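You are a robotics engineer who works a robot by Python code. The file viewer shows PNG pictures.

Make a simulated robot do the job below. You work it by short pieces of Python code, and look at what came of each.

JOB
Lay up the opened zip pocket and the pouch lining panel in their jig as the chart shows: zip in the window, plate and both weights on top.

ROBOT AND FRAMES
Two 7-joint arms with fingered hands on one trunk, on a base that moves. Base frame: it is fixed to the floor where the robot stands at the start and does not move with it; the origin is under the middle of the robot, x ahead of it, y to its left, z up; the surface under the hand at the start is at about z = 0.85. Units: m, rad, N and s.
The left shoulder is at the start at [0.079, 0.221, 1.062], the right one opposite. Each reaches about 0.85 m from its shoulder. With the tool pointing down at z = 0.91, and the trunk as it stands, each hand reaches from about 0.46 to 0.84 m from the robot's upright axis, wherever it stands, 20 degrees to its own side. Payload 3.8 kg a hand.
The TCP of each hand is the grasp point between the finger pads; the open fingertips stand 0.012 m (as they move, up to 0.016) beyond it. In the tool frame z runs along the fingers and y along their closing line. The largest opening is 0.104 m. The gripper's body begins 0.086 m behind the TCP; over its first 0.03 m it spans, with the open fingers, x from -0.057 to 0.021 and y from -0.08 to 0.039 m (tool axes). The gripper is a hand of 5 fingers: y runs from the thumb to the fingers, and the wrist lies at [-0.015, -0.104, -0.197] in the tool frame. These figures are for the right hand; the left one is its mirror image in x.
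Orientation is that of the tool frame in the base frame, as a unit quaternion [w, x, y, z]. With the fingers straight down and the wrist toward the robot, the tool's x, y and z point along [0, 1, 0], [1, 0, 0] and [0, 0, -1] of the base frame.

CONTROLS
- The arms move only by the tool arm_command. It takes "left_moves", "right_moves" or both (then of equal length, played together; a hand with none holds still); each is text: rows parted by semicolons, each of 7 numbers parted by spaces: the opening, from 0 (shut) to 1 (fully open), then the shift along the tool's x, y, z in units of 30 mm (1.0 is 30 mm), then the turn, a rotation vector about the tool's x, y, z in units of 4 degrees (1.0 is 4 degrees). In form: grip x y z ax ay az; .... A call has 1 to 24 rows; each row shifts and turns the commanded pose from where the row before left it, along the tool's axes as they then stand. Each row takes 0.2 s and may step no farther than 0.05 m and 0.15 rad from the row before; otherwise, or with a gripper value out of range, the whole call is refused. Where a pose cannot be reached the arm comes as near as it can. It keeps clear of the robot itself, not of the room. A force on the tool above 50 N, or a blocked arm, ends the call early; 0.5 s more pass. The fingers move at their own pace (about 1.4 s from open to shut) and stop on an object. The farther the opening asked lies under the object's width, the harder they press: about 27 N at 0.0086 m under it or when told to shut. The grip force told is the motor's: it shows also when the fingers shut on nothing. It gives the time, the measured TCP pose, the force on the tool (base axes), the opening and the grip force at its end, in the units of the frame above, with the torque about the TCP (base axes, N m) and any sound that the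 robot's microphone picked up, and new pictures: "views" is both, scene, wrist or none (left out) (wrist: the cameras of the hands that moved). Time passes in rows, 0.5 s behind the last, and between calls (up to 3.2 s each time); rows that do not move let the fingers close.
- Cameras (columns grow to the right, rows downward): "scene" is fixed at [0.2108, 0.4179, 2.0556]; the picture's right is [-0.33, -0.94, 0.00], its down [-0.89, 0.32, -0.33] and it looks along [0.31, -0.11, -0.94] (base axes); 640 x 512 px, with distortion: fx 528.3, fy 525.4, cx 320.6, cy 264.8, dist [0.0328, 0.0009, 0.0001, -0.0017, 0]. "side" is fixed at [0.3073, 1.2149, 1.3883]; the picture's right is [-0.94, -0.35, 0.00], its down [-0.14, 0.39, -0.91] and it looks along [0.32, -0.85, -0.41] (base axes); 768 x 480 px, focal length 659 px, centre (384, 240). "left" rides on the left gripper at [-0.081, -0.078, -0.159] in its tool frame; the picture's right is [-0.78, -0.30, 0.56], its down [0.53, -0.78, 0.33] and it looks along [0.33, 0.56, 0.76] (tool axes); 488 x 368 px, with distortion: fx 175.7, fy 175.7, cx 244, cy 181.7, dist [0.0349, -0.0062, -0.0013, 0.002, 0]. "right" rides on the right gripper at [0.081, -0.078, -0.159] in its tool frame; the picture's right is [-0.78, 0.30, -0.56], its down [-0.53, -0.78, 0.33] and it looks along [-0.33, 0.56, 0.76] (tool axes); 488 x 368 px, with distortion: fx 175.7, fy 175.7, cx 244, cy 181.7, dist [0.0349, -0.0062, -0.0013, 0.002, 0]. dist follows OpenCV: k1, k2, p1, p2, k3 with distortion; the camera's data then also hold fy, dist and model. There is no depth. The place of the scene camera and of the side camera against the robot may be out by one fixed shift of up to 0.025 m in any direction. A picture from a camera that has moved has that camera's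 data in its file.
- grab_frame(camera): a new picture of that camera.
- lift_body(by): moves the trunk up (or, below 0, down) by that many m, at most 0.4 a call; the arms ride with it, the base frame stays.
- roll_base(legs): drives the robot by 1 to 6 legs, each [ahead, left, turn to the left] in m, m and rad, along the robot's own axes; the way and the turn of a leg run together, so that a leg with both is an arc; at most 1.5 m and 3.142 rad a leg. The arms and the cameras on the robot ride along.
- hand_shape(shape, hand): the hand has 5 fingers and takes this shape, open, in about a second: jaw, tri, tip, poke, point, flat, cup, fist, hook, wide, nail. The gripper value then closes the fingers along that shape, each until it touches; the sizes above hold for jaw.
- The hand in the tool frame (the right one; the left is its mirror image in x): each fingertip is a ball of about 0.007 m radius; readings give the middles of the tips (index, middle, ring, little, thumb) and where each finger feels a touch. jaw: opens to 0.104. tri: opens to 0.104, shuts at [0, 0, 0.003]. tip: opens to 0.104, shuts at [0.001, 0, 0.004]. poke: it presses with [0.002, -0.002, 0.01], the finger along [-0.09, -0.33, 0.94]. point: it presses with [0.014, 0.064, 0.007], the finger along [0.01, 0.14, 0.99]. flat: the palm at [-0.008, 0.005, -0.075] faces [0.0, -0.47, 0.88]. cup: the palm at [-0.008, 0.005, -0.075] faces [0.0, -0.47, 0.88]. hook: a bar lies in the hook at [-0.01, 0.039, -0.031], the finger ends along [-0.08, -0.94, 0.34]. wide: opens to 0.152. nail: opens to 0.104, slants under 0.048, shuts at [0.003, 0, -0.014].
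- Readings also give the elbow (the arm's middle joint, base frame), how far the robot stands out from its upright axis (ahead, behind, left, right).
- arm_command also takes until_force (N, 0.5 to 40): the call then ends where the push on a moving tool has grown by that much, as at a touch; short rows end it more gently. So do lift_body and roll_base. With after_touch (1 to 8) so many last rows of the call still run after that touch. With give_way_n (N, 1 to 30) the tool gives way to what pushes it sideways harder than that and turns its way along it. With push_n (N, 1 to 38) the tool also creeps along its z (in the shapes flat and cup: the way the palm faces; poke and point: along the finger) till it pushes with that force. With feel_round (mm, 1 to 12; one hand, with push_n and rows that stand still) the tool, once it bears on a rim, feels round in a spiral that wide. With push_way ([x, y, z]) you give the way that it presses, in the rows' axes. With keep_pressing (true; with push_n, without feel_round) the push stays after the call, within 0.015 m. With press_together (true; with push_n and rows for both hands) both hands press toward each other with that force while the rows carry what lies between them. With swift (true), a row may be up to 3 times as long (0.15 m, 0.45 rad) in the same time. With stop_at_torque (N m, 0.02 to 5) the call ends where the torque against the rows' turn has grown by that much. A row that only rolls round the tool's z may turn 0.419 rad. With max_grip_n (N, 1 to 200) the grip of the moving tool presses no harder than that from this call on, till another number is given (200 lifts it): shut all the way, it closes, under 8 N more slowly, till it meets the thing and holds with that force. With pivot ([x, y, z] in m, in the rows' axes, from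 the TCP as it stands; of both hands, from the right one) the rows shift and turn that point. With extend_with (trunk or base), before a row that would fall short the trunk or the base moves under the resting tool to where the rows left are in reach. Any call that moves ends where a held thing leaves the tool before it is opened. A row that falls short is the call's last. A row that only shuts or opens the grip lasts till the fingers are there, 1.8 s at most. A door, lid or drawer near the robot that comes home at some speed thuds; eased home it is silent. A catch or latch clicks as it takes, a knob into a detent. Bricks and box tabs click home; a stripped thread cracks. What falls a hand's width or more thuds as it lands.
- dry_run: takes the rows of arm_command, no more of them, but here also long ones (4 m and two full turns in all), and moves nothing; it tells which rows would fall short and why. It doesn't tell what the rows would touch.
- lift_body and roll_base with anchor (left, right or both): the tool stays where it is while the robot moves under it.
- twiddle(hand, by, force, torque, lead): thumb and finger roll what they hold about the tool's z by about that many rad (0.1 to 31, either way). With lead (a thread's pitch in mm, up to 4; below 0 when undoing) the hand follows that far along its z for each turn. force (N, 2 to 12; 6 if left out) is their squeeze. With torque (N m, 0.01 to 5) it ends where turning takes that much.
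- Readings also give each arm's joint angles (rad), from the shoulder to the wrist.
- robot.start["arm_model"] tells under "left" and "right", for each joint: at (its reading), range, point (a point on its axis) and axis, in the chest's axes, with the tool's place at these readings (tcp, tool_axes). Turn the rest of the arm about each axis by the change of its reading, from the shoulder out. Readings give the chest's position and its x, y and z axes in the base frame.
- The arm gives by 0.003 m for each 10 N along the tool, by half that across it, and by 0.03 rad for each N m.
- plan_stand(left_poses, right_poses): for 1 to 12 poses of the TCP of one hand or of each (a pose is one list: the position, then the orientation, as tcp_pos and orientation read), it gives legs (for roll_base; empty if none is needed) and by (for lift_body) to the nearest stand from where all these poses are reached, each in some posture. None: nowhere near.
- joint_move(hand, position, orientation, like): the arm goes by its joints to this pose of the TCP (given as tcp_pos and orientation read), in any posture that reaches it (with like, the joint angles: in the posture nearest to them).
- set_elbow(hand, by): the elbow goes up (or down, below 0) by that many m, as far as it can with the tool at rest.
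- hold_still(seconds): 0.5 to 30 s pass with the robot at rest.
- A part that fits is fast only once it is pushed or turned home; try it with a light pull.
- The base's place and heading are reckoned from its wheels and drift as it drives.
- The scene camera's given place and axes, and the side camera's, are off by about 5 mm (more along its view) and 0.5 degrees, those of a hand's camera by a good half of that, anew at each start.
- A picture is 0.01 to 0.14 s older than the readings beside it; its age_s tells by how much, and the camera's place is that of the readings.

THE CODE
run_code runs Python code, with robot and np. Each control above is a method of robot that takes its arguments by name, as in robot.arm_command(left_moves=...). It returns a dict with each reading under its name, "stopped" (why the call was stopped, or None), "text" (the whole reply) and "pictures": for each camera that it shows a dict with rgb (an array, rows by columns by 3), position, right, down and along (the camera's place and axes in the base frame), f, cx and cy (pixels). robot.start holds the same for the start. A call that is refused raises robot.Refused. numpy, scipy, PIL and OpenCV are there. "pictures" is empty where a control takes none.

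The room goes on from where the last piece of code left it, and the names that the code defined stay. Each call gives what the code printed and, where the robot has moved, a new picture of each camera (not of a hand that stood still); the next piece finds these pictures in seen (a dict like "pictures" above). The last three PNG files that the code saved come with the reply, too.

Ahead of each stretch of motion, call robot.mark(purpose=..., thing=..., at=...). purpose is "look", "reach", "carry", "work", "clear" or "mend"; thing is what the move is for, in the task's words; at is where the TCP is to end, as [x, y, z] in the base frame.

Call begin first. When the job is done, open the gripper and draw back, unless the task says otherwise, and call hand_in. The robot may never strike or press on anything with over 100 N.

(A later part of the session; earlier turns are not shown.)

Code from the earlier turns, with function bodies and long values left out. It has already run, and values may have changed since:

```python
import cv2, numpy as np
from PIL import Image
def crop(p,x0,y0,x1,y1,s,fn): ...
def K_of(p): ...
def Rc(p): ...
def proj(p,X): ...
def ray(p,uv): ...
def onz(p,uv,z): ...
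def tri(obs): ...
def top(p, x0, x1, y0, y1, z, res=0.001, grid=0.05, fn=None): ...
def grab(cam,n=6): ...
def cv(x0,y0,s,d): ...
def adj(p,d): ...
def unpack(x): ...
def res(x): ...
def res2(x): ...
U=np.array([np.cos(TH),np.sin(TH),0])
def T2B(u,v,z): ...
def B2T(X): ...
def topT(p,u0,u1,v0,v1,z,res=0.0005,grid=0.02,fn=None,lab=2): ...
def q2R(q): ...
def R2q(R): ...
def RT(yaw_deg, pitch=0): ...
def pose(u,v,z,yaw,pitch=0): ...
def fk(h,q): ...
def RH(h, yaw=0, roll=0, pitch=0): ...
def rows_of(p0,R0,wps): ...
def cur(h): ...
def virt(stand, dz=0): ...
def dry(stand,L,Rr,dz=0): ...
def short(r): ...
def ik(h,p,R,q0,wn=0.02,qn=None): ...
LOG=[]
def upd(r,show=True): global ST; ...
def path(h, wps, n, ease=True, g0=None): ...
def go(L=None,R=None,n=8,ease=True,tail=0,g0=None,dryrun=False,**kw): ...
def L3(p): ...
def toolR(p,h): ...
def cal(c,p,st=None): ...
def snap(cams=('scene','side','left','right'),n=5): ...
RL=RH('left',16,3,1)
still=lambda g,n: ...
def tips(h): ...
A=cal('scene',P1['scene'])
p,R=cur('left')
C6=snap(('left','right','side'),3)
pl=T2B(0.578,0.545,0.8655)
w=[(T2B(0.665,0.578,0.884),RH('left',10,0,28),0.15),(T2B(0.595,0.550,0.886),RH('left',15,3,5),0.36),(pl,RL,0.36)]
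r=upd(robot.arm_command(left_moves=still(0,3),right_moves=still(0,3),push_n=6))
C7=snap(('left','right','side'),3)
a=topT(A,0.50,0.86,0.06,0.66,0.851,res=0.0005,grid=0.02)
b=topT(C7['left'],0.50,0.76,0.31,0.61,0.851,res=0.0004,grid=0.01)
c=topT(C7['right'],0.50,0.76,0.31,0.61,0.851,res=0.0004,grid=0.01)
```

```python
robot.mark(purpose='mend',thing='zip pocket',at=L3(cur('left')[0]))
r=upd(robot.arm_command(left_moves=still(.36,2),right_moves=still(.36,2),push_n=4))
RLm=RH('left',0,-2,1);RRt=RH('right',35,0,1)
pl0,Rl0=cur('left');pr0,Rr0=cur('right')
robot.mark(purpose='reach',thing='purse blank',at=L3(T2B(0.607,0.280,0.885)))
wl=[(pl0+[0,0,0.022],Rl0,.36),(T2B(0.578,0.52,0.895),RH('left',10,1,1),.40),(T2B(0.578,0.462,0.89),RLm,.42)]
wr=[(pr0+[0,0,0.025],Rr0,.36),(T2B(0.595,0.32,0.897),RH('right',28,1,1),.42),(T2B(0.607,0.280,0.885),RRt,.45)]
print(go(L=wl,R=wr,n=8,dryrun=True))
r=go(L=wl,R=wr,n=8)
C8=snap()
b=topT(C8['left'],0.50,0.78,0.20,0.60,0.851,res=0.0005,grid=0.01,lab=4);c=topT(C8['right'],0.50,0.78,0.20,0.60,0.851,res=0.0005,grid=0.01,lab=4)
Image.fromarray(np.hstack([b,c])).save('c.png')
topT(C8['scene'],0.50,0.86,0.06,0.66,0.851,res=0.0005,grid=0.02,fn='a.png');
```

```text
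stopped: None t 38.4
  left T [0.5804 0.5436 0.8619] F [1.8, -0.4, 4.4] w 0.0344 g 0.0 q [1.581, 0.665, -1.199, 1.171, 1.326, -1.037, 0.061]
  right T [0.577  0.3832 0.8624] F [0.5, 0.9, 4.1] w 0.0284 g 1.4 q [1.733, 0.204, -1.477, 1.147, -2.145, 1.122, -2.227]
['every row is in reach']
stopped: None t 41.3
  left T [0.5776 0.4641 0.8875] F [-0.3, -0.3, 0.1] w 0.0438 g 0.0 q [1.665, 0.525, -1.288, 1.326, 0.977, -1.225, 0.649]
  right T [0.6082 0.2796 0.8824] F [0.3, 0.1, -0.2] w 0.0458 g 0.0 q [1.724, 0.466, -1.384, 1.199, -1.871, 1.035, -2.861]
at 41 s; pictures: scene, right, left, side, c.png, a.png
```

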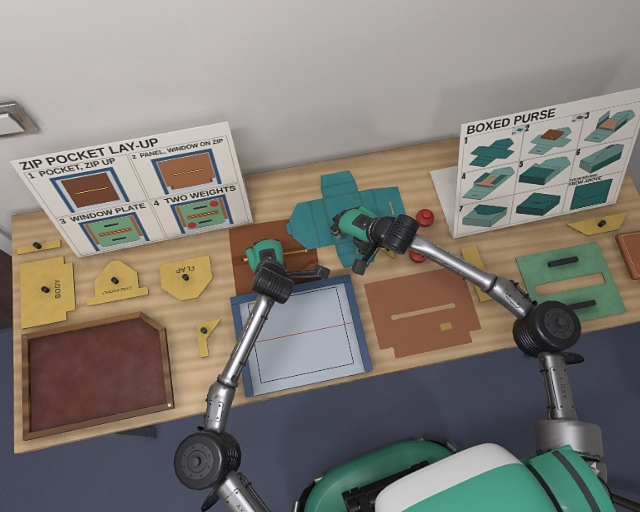

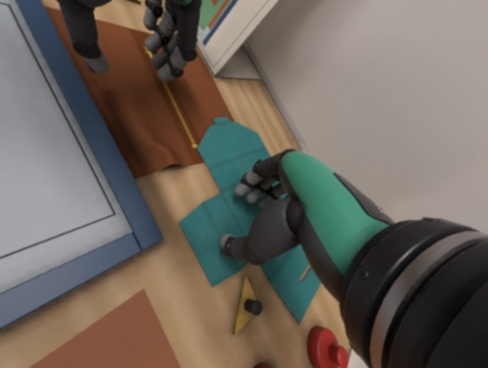

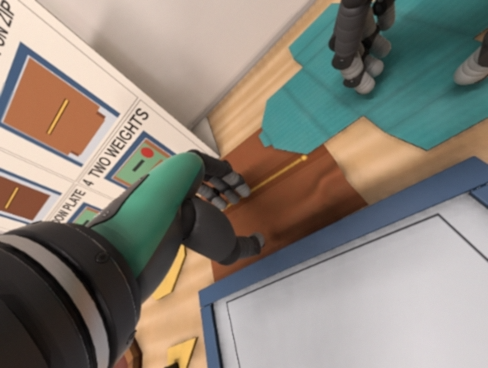

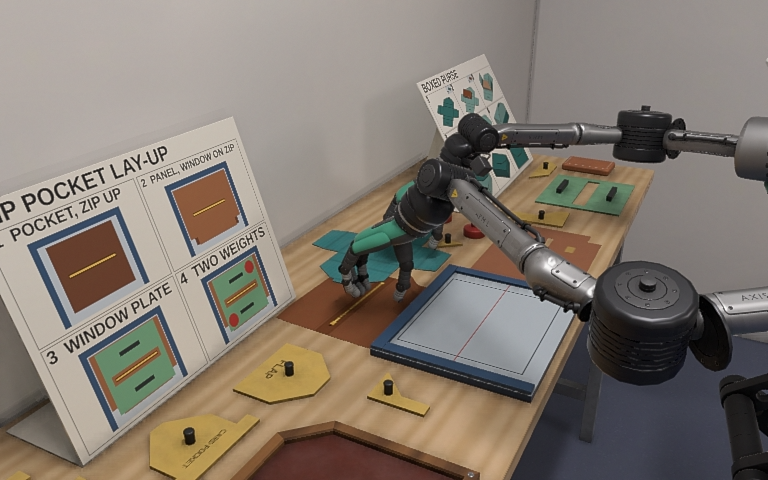

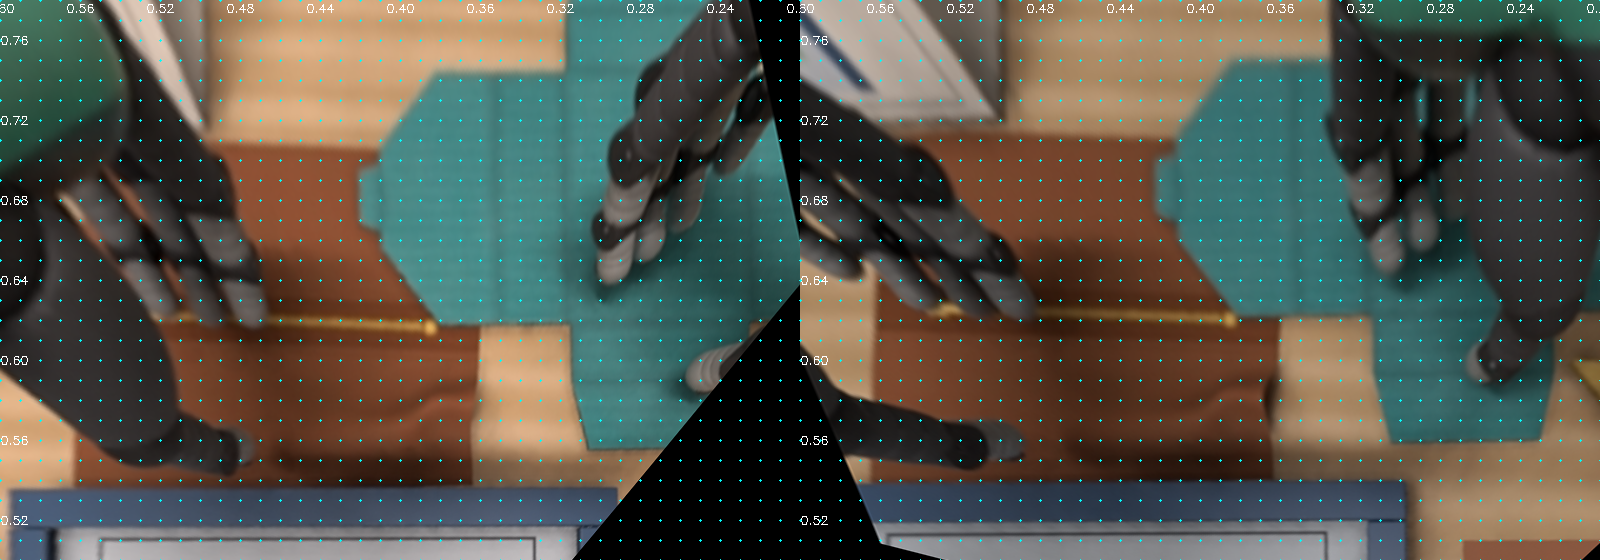

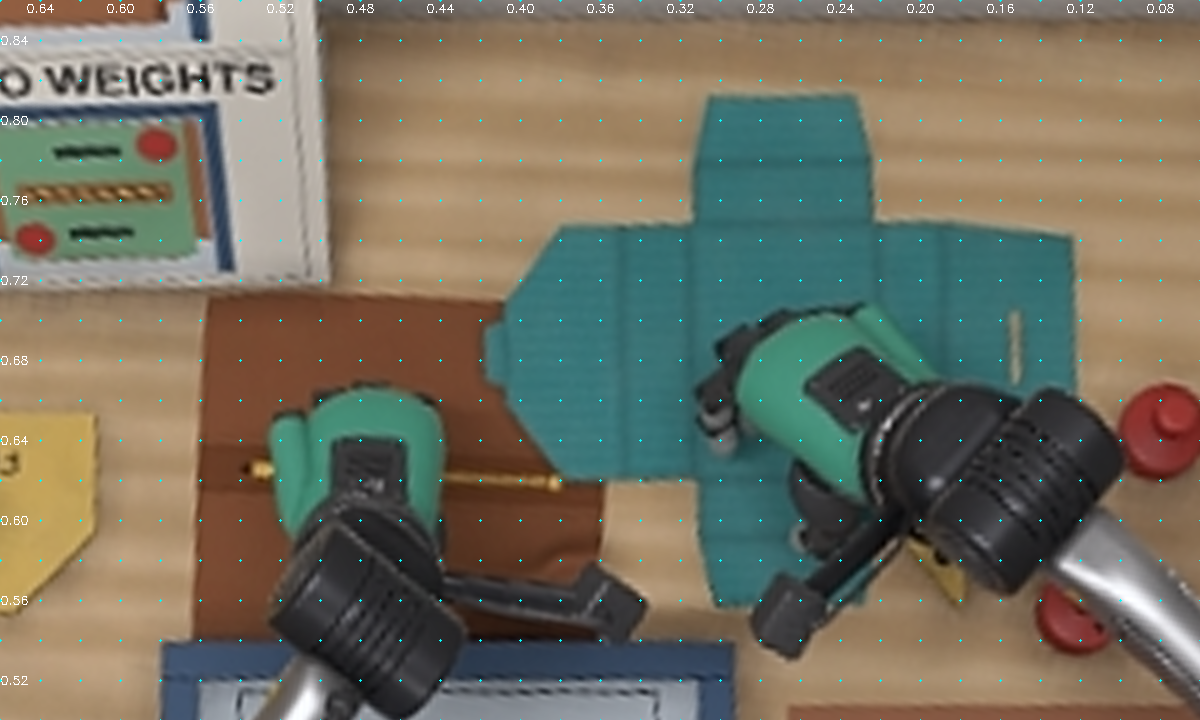

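```python
pl=T2B(0.582,0.461,0.865);pr=T2B(0.607,0.278,0.866)
robot.mark(purpose='reach',thing='zip pocket',at=L3(pl))
r=go(L=[(pl,RLm,.42)],R=[(pr,RRt,.45)],n=4)
robot.mark(purpose='work',thing='purse blank',at=L3(pr))
r=upd(robot.arm_command(right_moves=still(.45,5),push_n=7,keep_pressing=True))
robot.mark(purpose='work',thing='zip pocket',at=L3(pl))
r=upd(robot.arm_command(left_moves=still(.42,5),push_n=7))
print(tips('left'),r['left_ft_torque'])
r=upd(robot.arm_command(left_moves=still(0,2),push_n=7))
print(tips('left'),r['left_fingertips'])
C9=snap(n=2)
crop(C9['left'],180,80,420,310,5,'a.png');crop(C9['right'],20,0,260,200,5,'b.png');crop(C9['side'],270,240,450,360,8,'c.png')
```

```text
stopped: None t 42.6
  left T [0.582  0.4601 0.8639] F [0.3, 0.2, 0.6] w 0.0438 g 0.0 q [1.649, 0.522, -1.33, 1.318, 0.962, -1.171, 0.677]
  right T [0.6065 0.2792 0.8642] F [0.2, -0.3, 0.0] w 0.0458 g 0.1 q [1.7, 0.473, -1.396, 1.213, -1.894, 1.009, -2.838]
stopped: None t 44.1
  left T [0.582  0.4602 0.8643] F [0.8, -1.1, -0.1] w 0.0438 g 0.1 q [1.648, 0.52, -1.33, 1.314, 0.962, -1.171, 0.677]
  right T [0.6068 0.2795 0.8645] F [0.4, -0.1, 6.5] w 0.0467 g 0.0 q [1.698, 0.466, -1.396, 1.203, -1.89, 1.011, -2.843]
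stopped: None t 45.6
  left T [0.5803 0.4601 0.8629] F [-0.3, -0.5, 7.6] w 0.0424 g 0.1 q [1.644, 0.517, -1.328, 1.309, 0.962, -1.168, 0.674]
  right T [0.6055 0.279  0.8646] F [0.9, 0.5, 6.7] w 0.046 g 0.1 q [1.698, 0.469, -1.396, 1.203, -1.89, 1.009, -2.843]
[[0.6085 0.4544 0.8592]
 [0.6091 0.4707 0.8598]
 [0.6093 0.4883 0.8648]
 [0.6112 0.5024 0.8762]
 [0.552  0.4601 0.8599]] [0.04, 0.25, 0.02]
stopped: None t 47.1
  left T [0.5798 0.4593 0.8627] F [-3.5, 0.4, 8.6] w 0.0099 g 0.1 q [1.642, 0.518, -1.326, 1.312, 0.962, -1.169, 0.674]
  right T [0.6062 0.2799 0.8645] F [2.4, 0.2, 8.4] w 0.0464 g 0.1 q [1.698, 0.466, -1.396, 1.201, -1.892, 1.007, -2.843]
[[0.5914 0.4535 0.8596]
 [0.5885 0.4699 0.8586]
 [0.5874 0.4857 0.8641]
 [0.5886 0.5017 0.8766]
 [0.5615 0.4605 0.8585]] [[-0.0058, 0.0116, 0.0031], [0.0105, 0.0086, 0.0046], [0.0265, 0.0075, -0.0003], [0.0429, 0.0089, -0.0122], [0.001, -0.0184, 0.0039]]
at 47 s; pictures: scene, right, left, side, a.png, b.png, c.png
```

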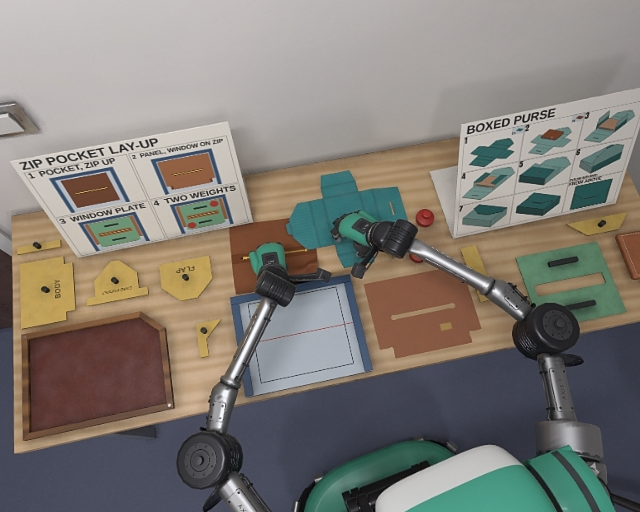

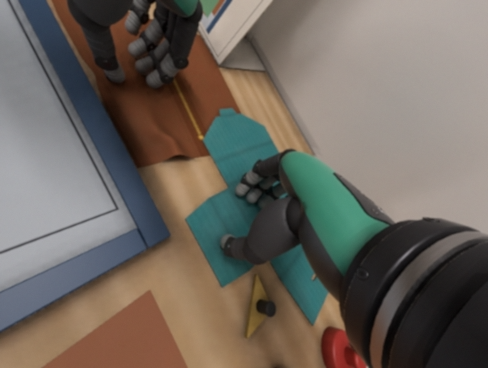

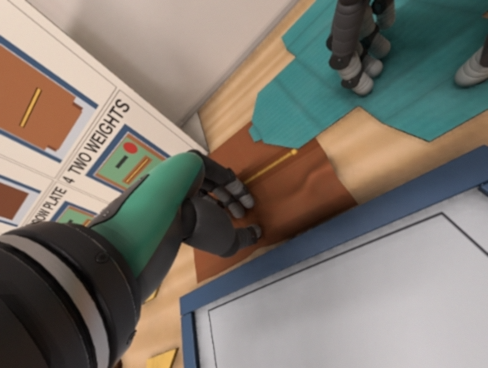

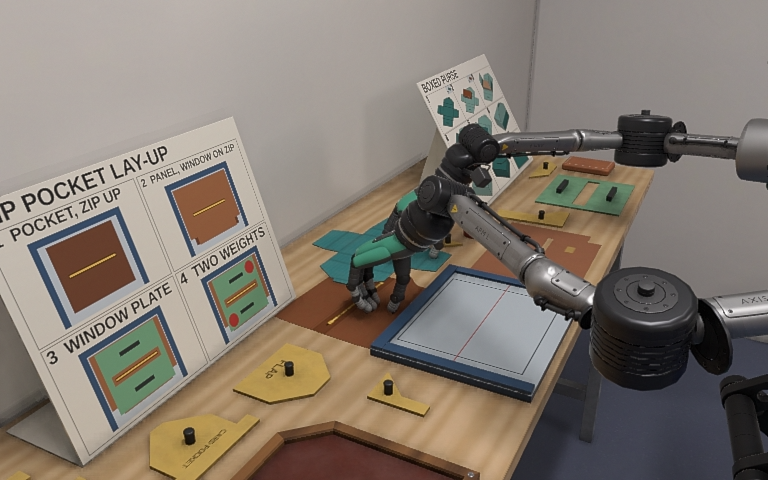

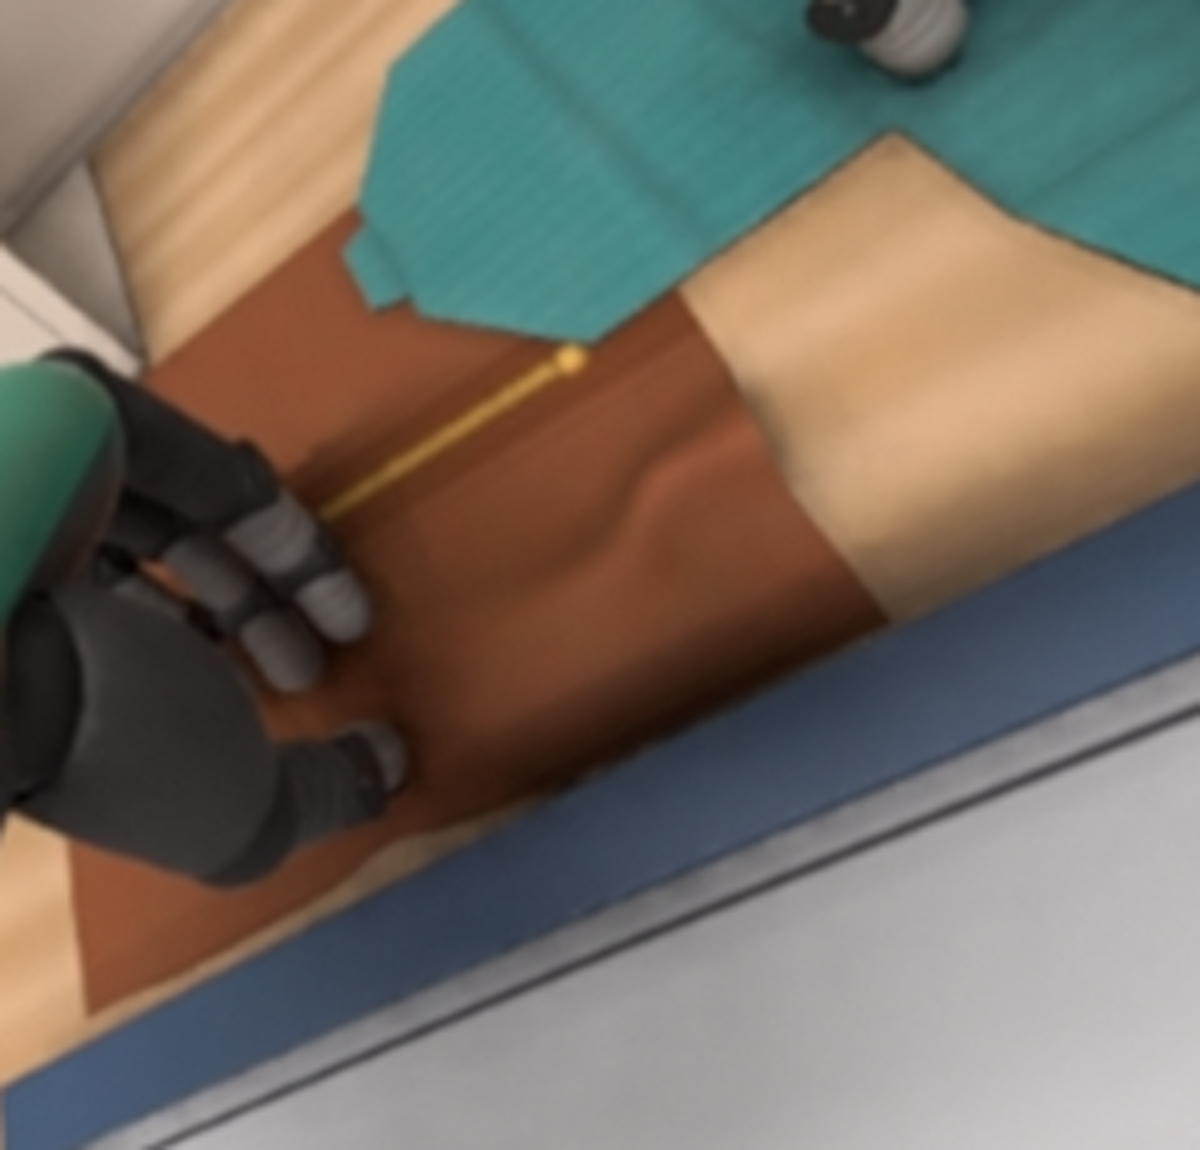

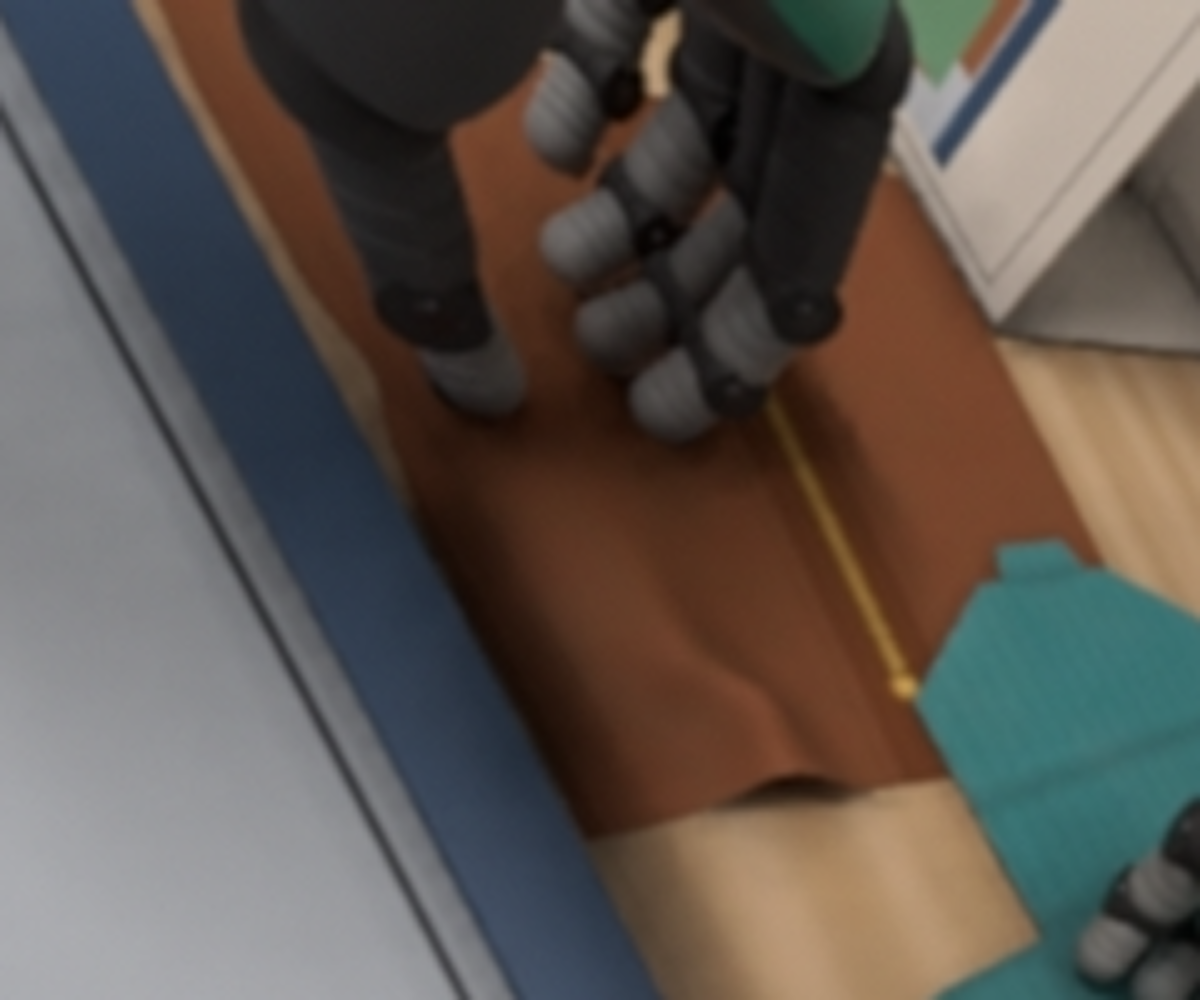

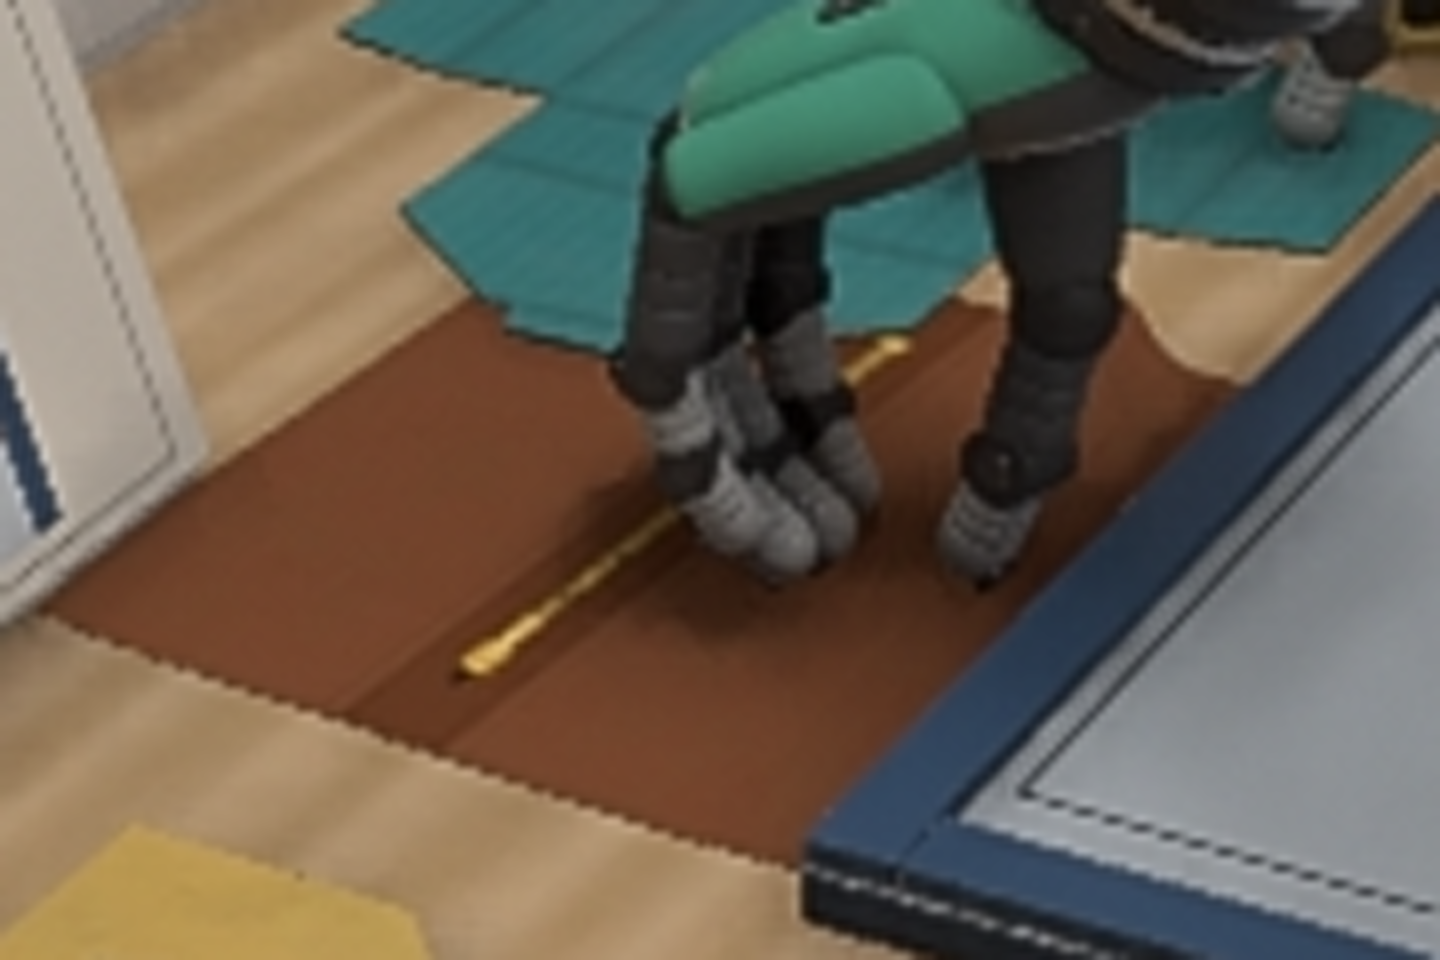

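```python
print(LOG[-1]['text'])
r=upd(robot.hold_still(seconds=0.5));print(r['text'])
```

```text
clock: 47.1
left_tcp_pos: [0.6351, 0.3791, 0.8627]
left_orientation: [-0.005, 0.753, 0.657, 0.019]
left_force: [-3.5, 0.4, 8.6]
left_mean force: [-1.96, -0.03, 7.09]
left_ft_torque: [0.01, 0.18, 0.01]
left_gripper_width: 0.0099
left_grasp_force: 0.1
left_shape: jaw
left_fingertips: [[-0.0058, 0.0116, 0.0031], [0.0105, 0.0086, 0.0046], [0.0265, 0.0075, -0.0003], [0.0429, 0.0089, -0.0122], [0.001, -0.0184, 0.0039]]
left_touch: [-, -, -, -, [-0.003, -0.0231, 0.0124]]
left_joint angles: [1.642, 0.518, -1.326, 1.312, 0.962, -1.169, 0.674]
left_elbow: [0.2722, 0.6054, 1.0258]
right_tcp_pos: [0.6377, 0.1978, 0.8645]
right_orientation: [0.004, 0.52, 0.854, 0.008]
right_force: [2.4, 0.2, 8.4]
right_mean force: [2.12, 0.85, 6.17]
right_still pressing with: 7
right_ft_torque: [-0.09, 0.22, 0.01]
right_gripper_width: 0.0464
right_grasp_force: 0.1
right_shape: jaw
right_fingertips: [[0.0058, 0.0299, 0.0036], [-0.0112, 0.0313, 0.0041], [-0.0278, 0.0309, -0.0003], [-0.0427, 0.0332, -0.0121], [-0.0001, -0.0313, 0.0027]]
right_touch: [-, -, -, -, [0.0033, -0.0352, 0.0124]]
right_joint angles: [1.698, 0.466, -1.396, 1.201, -1.892, 1.007, -2.843]
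right_elbow: [0.2872, -0.0642, 1.0379]
left joints allow a turn about the tool's z of: [1.222, -1.396]
trunk travel left (down, up): [-0.152, 0.305]
robot x, y, heading: [-0.0699, 0.2634, 0.006]
stands out: [0.774, 0.365, 0.416, 0.399]
chest position: [-0.0296, 0.2624, 1.0741]
chest axes: [[0.9713, 0.0072, -0.2379], [-0.0075, 1.0, 0.0], [0.2379, 0.0018, 0.9713]]
stopped: None t 47.6
  left T [0.5802 0.4592 0.8626] F [-2.3, 0.6, 8.0] w 0.0 g 0.1 q [1.642, 0.518, -1.326, 1.314, 0.96, -1.168, 0.675]
  right T [0.6065 0.2799 0.8642] F [2.3, 0.8, 6.5] w 0.0472 g 0.0 q [1.698, 0.466, -1.396, 1.201, -1.892, 1.009, -2.843]
clock: 47.6
left_tcp_pos: [0.6355, 0.379, 0.8626]
left_orientation: [-0.004, 0.753, 0.658, 0.019]
left_force: [-2.3, 0.6, 8.0]
left_mean force: [-2.73, 0.33, 7.95]
left_ft_torque: [-0.02, 0.14, -0.02]
left_gripper_width: 0.0
left_grasp_force: 0.1
left_shape: jaw
left_fingertips: [[-0.0059, 0.0051, 0.0038], [0.0115, 0.002, 0.0045], [0.0278, -0.0001, -0.0005], [0.0433, 0.0018, -0.0115], [0.0006, -0.0126, 0.0037]]
left_touch: [-, -, -, -, [-0.0023, -0.0159, 0.0134]]
left_joint angles: [1.642, 0.518, -1.326, 1.314, 0.96, -1.168, 0.675]
left_elbow: [0.2722, 0.6054, 1.0258]
right_tcp_pos: [0.638, 0.1978, 0.8642]
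right_orientation: [0.004, 0.52, 0.854, 0.008]
right_force: [2.3, 0.8, 6.5]
right_mean force: [2.26, 1.03, 7.39]
right_still pressing with: 7
right_ft_torque: [-0.09, 0.22, 0.02]
right_gripper_width: 0.0472
right_grasp_force: 0.0
right_shape: jaw
right_fingertips: [[0.0058, 0.0299, 0.0036], [-0.0112, 0.0313, 0.0041], [-0.0278, 0.0309, -0.0003], [-0.0427, 0.0332, -0.0121], [-0.0003, -0.0326, 0.0033]]
right_touch: [-, -, -, -, [0.0041, -0.035, 0.0122]]
right_joint angles: [1.698, 0.466, -1.396, 1.201, -1.892, 1.009, -2.843]
right_elbow: [0.2872, -0.0642, 1.0379]
trunk travel left (down, up): [-0.152, 0.305]
robot x, y, heading: [-0.0698, 0.2634, 0.006]
stands out: [0.774, 0.365, 0.416, 0.399]
chest position: [-0.0292, 0.2623, 1.074]
chest axes: [[0.9712, 0.0072, -0.2382], [-0.0074, 1.0, 0.0], [0.2382, 0.0018, 0.9712]]
at 48 s; pictures: scene, left, side
```

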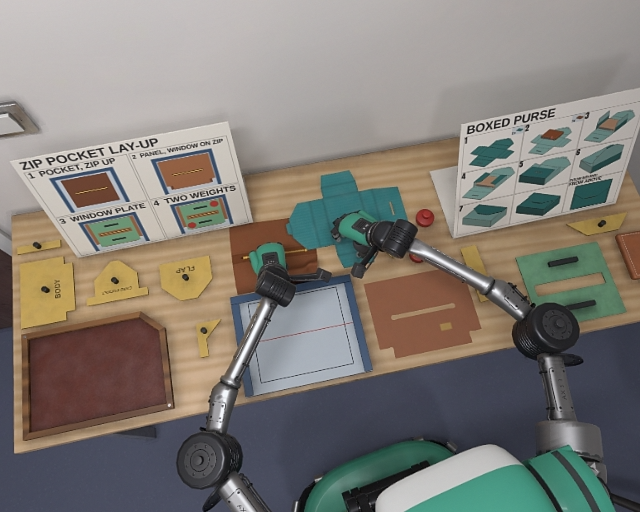

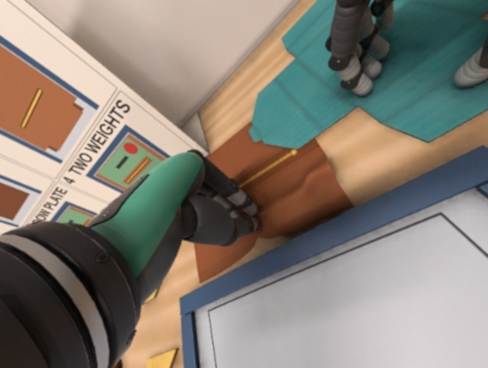

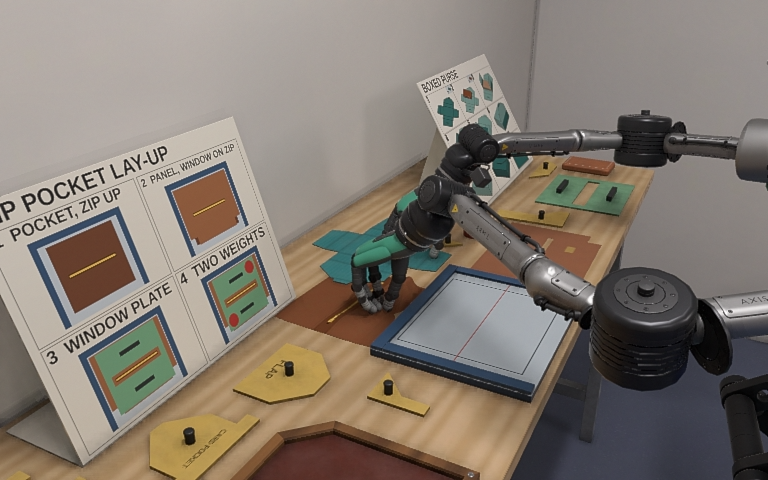

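```python
C9=snap(n=3)
crop(C9['left'],190,140,370,290,7,'a.png');crop(C9['right'],60,10,220,180,7,'b.png');crop(C9['side'],320,260,440,350,11,'c.png')
```

```text
at 48 s; pictures: a.png, b.png, c.png
```

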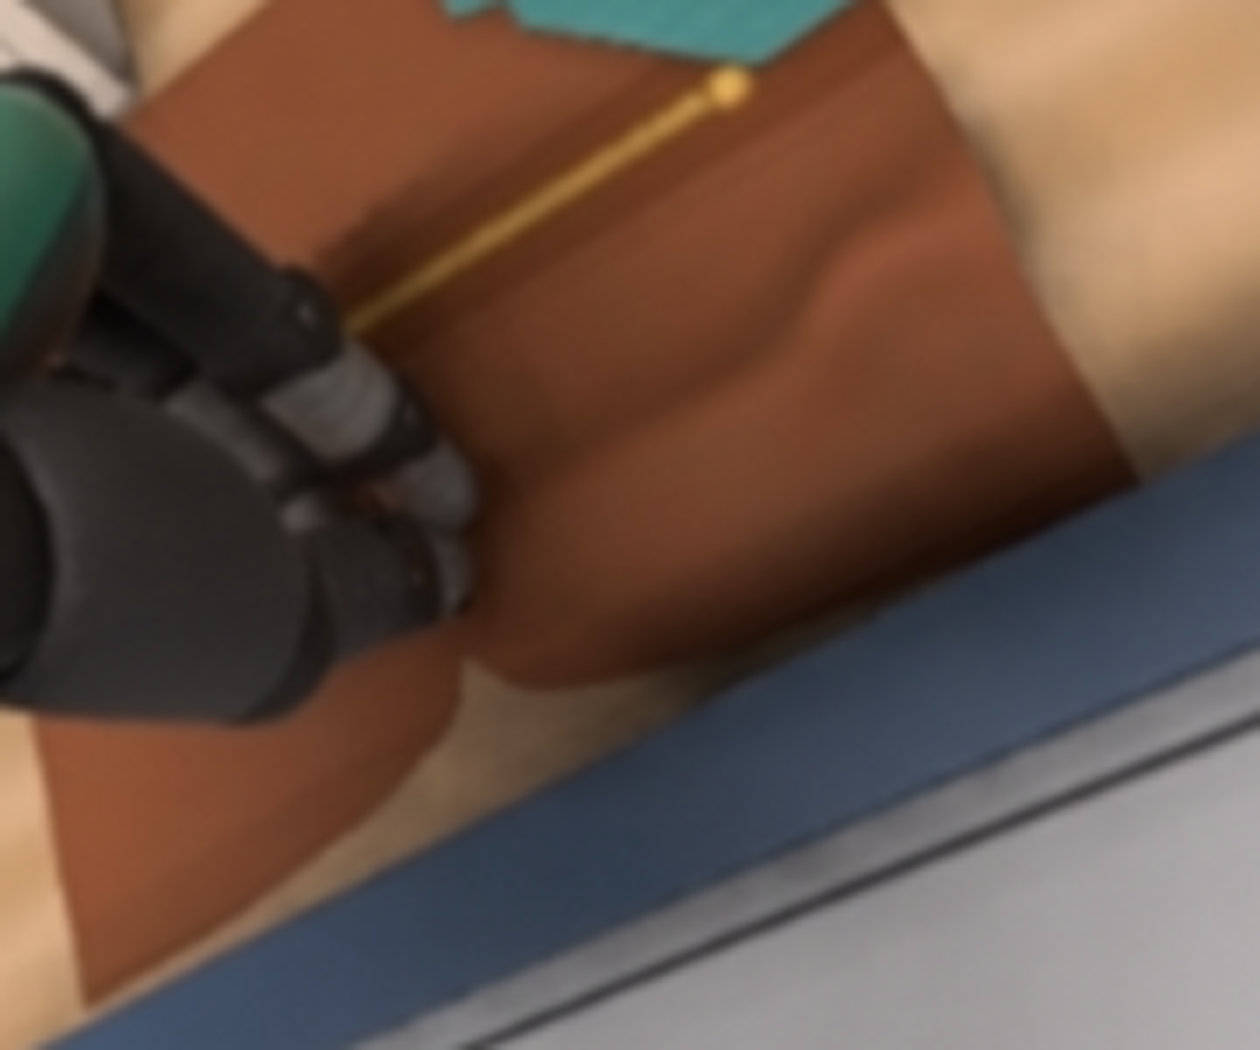

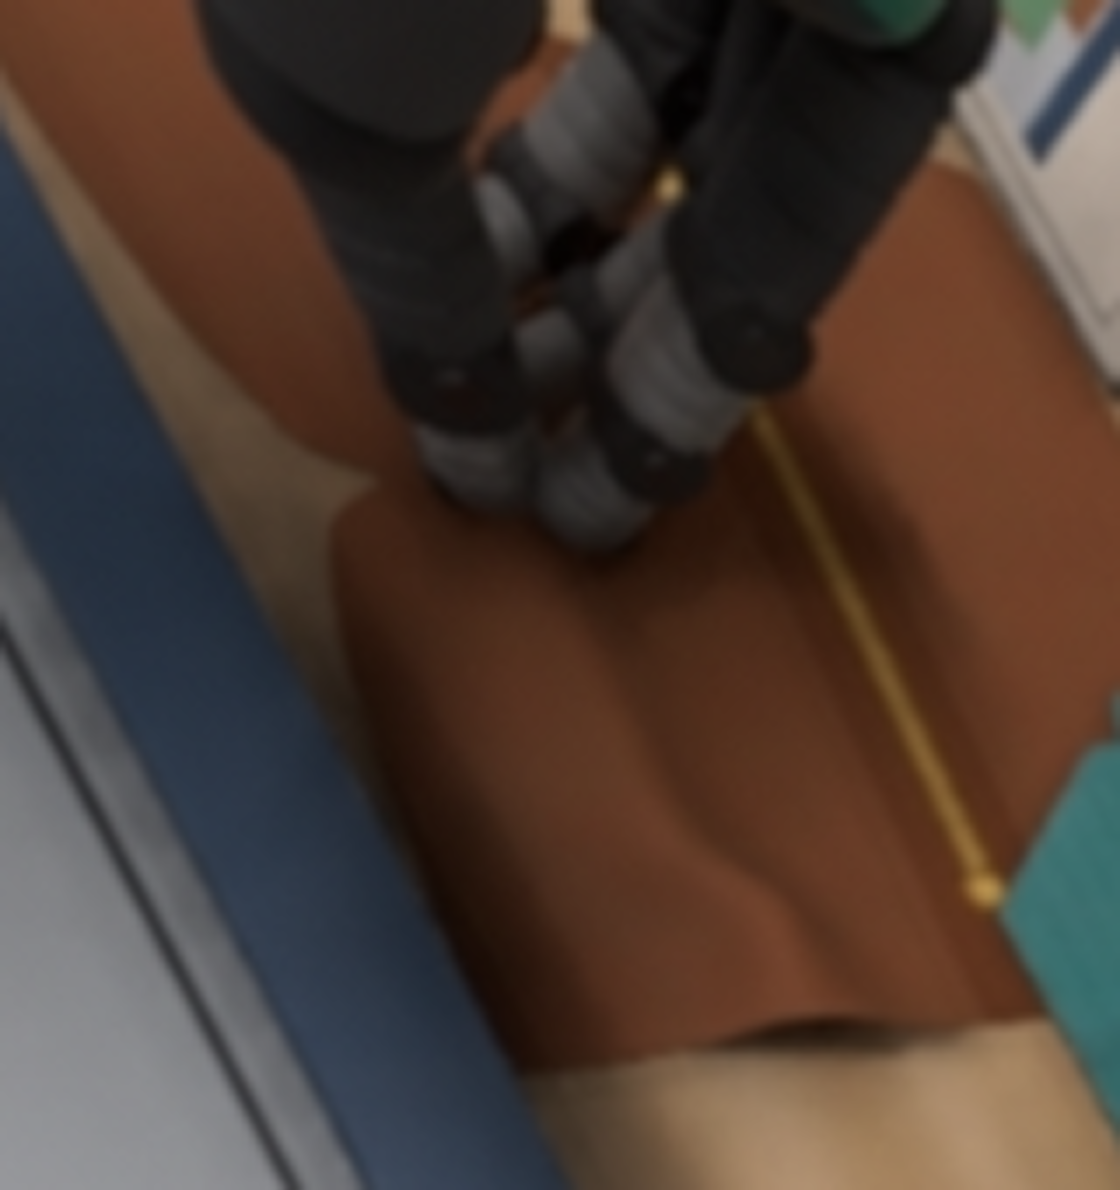

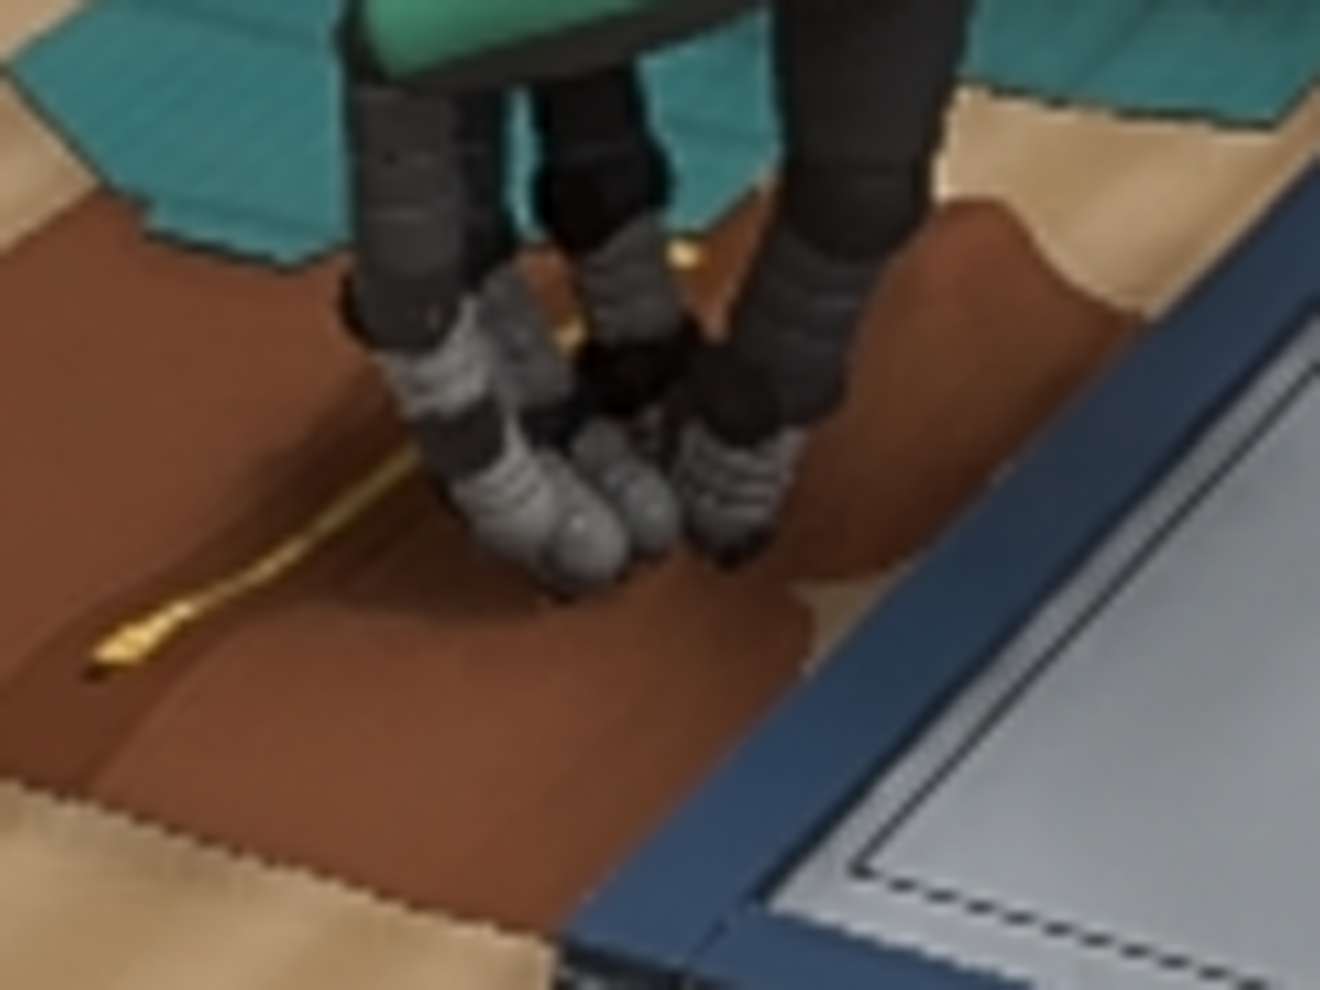

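```python
def tilt(r,h):
    R=q2R(r[h+'_orientation']);F=np.array(r[h+'_force']);T=np.array(r[h+'_ft_torque'])
    Tt=R.T@T;Ft=R.T@F
    return 'pitch %.2f roll %.2f F %s Tx %.2f Ty %.2f w %.3f z %.4f touch %s'%(np.degrees(np.arcsin(R[2,1])),np.degrees(np.arcsin(R[2,0])),np.round(Ft,1),Tt[0],Tt[1],r[h+'_gripper_width'],r[h+'_tcp_pos'][2],r.get(h+'_touch'))
for r in LOG[3:]:
    for h in ['left','right']:
        if r[h+'_force'][2]>2.5: print(r['clock'],h,tilt(r,h),[t[2] for t in r[h+'_fingertips']])
```

```text
11.7 left pitch 0.60 roll -2.86 F [ 1.   0.4 -4.1] Tx -0.01 Ty 0.02 w 0.044 z 0.8633 touch None [0.0046, 0.0042, -0.0007, -0.0116, 0.003]
11.7 right pitch 0.98 roll 3.42 F [-0.7  0.  -5.1] Tx 0.17 Ty 0.03 w 0.044 z 0.8626 touch None [0.0044, 0.004, 0.0004, -0.0114, 0.003]
12.9 left pitch 0.91 roll -2.79 F [ 0.6 -0.1 -5.4] Tx -0.02 Ty 0.06 w 0.036 z 0.8622 touch None [0.0037, 0.004, -0.0004, -0.012, 0.0034]
12.9 right pitch 1.06 roll 3.33 F [ 0.9 -0.2 -4.4] Tx 0.01 Ty 0.00 w 0.036 z 0.8625 touch None [0.0042, 0.004, -0.0006, -0.0123, 0.0025]
14.0 left pitch 0.85 roll -2.89 F [ 0.5 -0.2 -3. ] Tx -0.01 Ty 0.04 w 0.038 z 0.8634 touch None [0.0037, 0.0038, -0.0004, -0.012, 0.0032]
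14.0 right pitch 1.13 roll 3.25 F [ -0.6  -0.5 -11.4] Tx 0.21 Ty 0.04 w 0.037 z 0.8630 touch [None, None, None, None, [0.0036, -0.0305, 0.0121]] [0.0042, 0.0047, -0.0006, -0.0123, 0.0031]
17.4 right pitch 0.99 roll 3.42 F [ 0.4 -0.7 -9.3] Tx 0.13 Ty -0.03 w 0.039 z 0.8620 touch None [0.0042, 0.0028, -0.0006, -0.0123, 0.002]
25.4 right pitch 1.07 roll 3.49 F [  0.3   1.9 -10.2] Tx 0.10 Ty -0.01 w 0.037 z 0.8631 touch None [0.0042, 0.0044, -0.0006, -0.0123, 0.0028]
32.4 right pitch 1.07 roll 3.50 F [  0.2  -0.5 -10.2] Tx 0.22 Ty -0.03 w 0.036 z 0.8633 touch [None, None, None, None, [0.0045, -0.0298, 0.0115]] [0.0042, 0.0041, -0.0006, -0.0123, 0.0028]
34.0 left pitch 1.06 roll -2.76 F [ 1.6 -0.7 -6. ] Tx 0.16 Ty 0.01 w 0.036 z 0.8619 touch None [0.0035, 0.0037, 0.0006, -0.0119, 0.0032]
34.0 right pitch 1.47 roll 3.39 F [  0.8   1.1 -10. ] Tx 0.01 Ty -0.07 w 0.039 z 0.8629 touch None [0.0042, 0.0041, -0.0006, -0.0123, 0.0028]
35.9 left pitch 1.25 roll -2.89 F [-1.4 -0.8 -5.9] Tx 0.10 Ty 0.02 w 0.000 z 0.8628 touch None [0.0036, 0.0047, 0.0002, -0.0131, 0.0038]
35.9 right pitch 1.22 roll 3.32 F [ 1.5 -0.3 -6.3] Tx 0.05 Ty -0.02 w 0.000 z 0.8626 touch None [0.0043, 0.0034, 0.0013, -0.0112, 0.0033]
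38.4 left pitch 1.34 roll -2.95 F [ 0.1  1.9 -4.4] Tx 0.06 Ty -0.00 w 0.034 z 0.8619 touch None [0.0034, 0.0037, 0.0001, -0.0122, 0.0026]
38.4 right pitch 1.22 roll 3.32 F [ 1.1  0.7 -4. ] Tx -0.00 Ty 0.01 w 0.028 z 0.8624 touch None [0.0046, 0.0033, -0.0005, -0.0127, 0.002]
44.1 right pitch 0.71 roll 0.16 F [-0.3  0.4 -6.5] Tx 0.23 Ty 0.02 w 0.047 z 0.8645 touch [None, [-0.0077, 0.0285, 0.0123], None, None, [0.005, -0.0351, 0.0129]] [0.0036, 0.0041, -0.0003, -0.0121, 0.0027]
45.6 left pitch 1.01 roll 1.85 F [-0.3 -0.1 -7.6] Tx 0.25 Ty 0.01 w 0.042 z 0.8629 touch [None, None, None, None, [-0.0041, -0.0324, 0.0121]] [0.004, 0.0039, -0.0005, -0.0114, 0.0025]
45.6 right pitch 1.02 roll 0.09 F [ 0.   1.1 -6.7] Tx 0.22 Ty 0.03 w 0.046 z 0.8646 touch [None, None, None, None, [0.004, -0.0338, 0.0124]] [0.0036, 0.0041, -0.0003, -0.0121, 0.0027]
47.1 left pitch 1.00 roll 2.02 F [ 0.2 -3.4 -8.7] Tx 0.18 Ty -0.01 w 0.010 z 0.8627 touch [None, None, None, None, [-0.003, -0.0231, 0.0124]] [0.0031, 0.0046, -0.0003, -0.0122, 0.0039]
47.1 right pitch 1.02 roll 0.09 F [-0.9  2.4 -8.4] Tx 0.24 Ty 0.02 w 0.046 z 0.8645 touch [None, None, None, None, [0.0033, -0.0352, 0.0124]] [0.0036, 0.0041, -0.0003, -0.0121, 0.0027]
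47.6 left pitch 1.09 roll 1.94 F [ 0.6 -2.2 -8. ] Tx 0.14 Ty -0.04 w 0.000 z 0.8626 touch [None, None, None, None, [-0.0023, -0.0159, 0.0134]] [0.0038, 0.0045, -0.0005, -0.0115, 0.0037]
47.6 right pitch 1.02 roll 0.09 F [-0.3  2.5 -6.5] Tx 0.24 Ty 0.02 w 0.047 z 0.8642 touch [None, None, None, None, [0.0041, -0.035, 0.0122]] [0.0036, 0.0041, -0.0003, -0.0121, 0.0033]
at 48 s; pictures: none, as the robot has not moved
```

```python
RLm=RH('left',0,2,-1.5)
p,R=cur('left')
robot.mark(purpose='mend',thing='zip pocket',at=L3(T2B(0.584,0.458,0.872)))
r=go(L=[(p+[0,0,0.007],R,0.1),(T2B(0.584,0.458,0.872),RLm,.40)],n=4,tail=2,g0=0)
print(tips('left'))
C9=snap(n=3)
crop(C9['left'],190,140,370,290,7,'a.png');crop(C9['right'],60,10,220,180,7,'b.png');crop(C9['side'],320,260,440,350,11,'c.png')
```

```text
stopped: None t 49.9
  left T [0.5834 0.4588 0.8686] F [-0.6, -0.8, 0.5] w 0.0406 g 0.1 q [1.642, 0.501, -1.285, 1.244, 1.045, -1.176, 0.621]
  right T [0.6071 0.2785 0.8636] F [1.0, -0.2, 6.2] w 0.047 g 0.0 q [1.7, 0.468, -1.396, 1.203, -1.89, 1.011, -2.843]
[[0.61   0.4537 0.8643]
 [0.6114 0.47   0.8635]
 [0.6109 0.4857 0.8669]
 [0.6139 0.5019 0.8785]
 [0.554  0.459  0.8661]]
at 50 s; pictures: scene, left, side, a.png, b.png, c.png
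```

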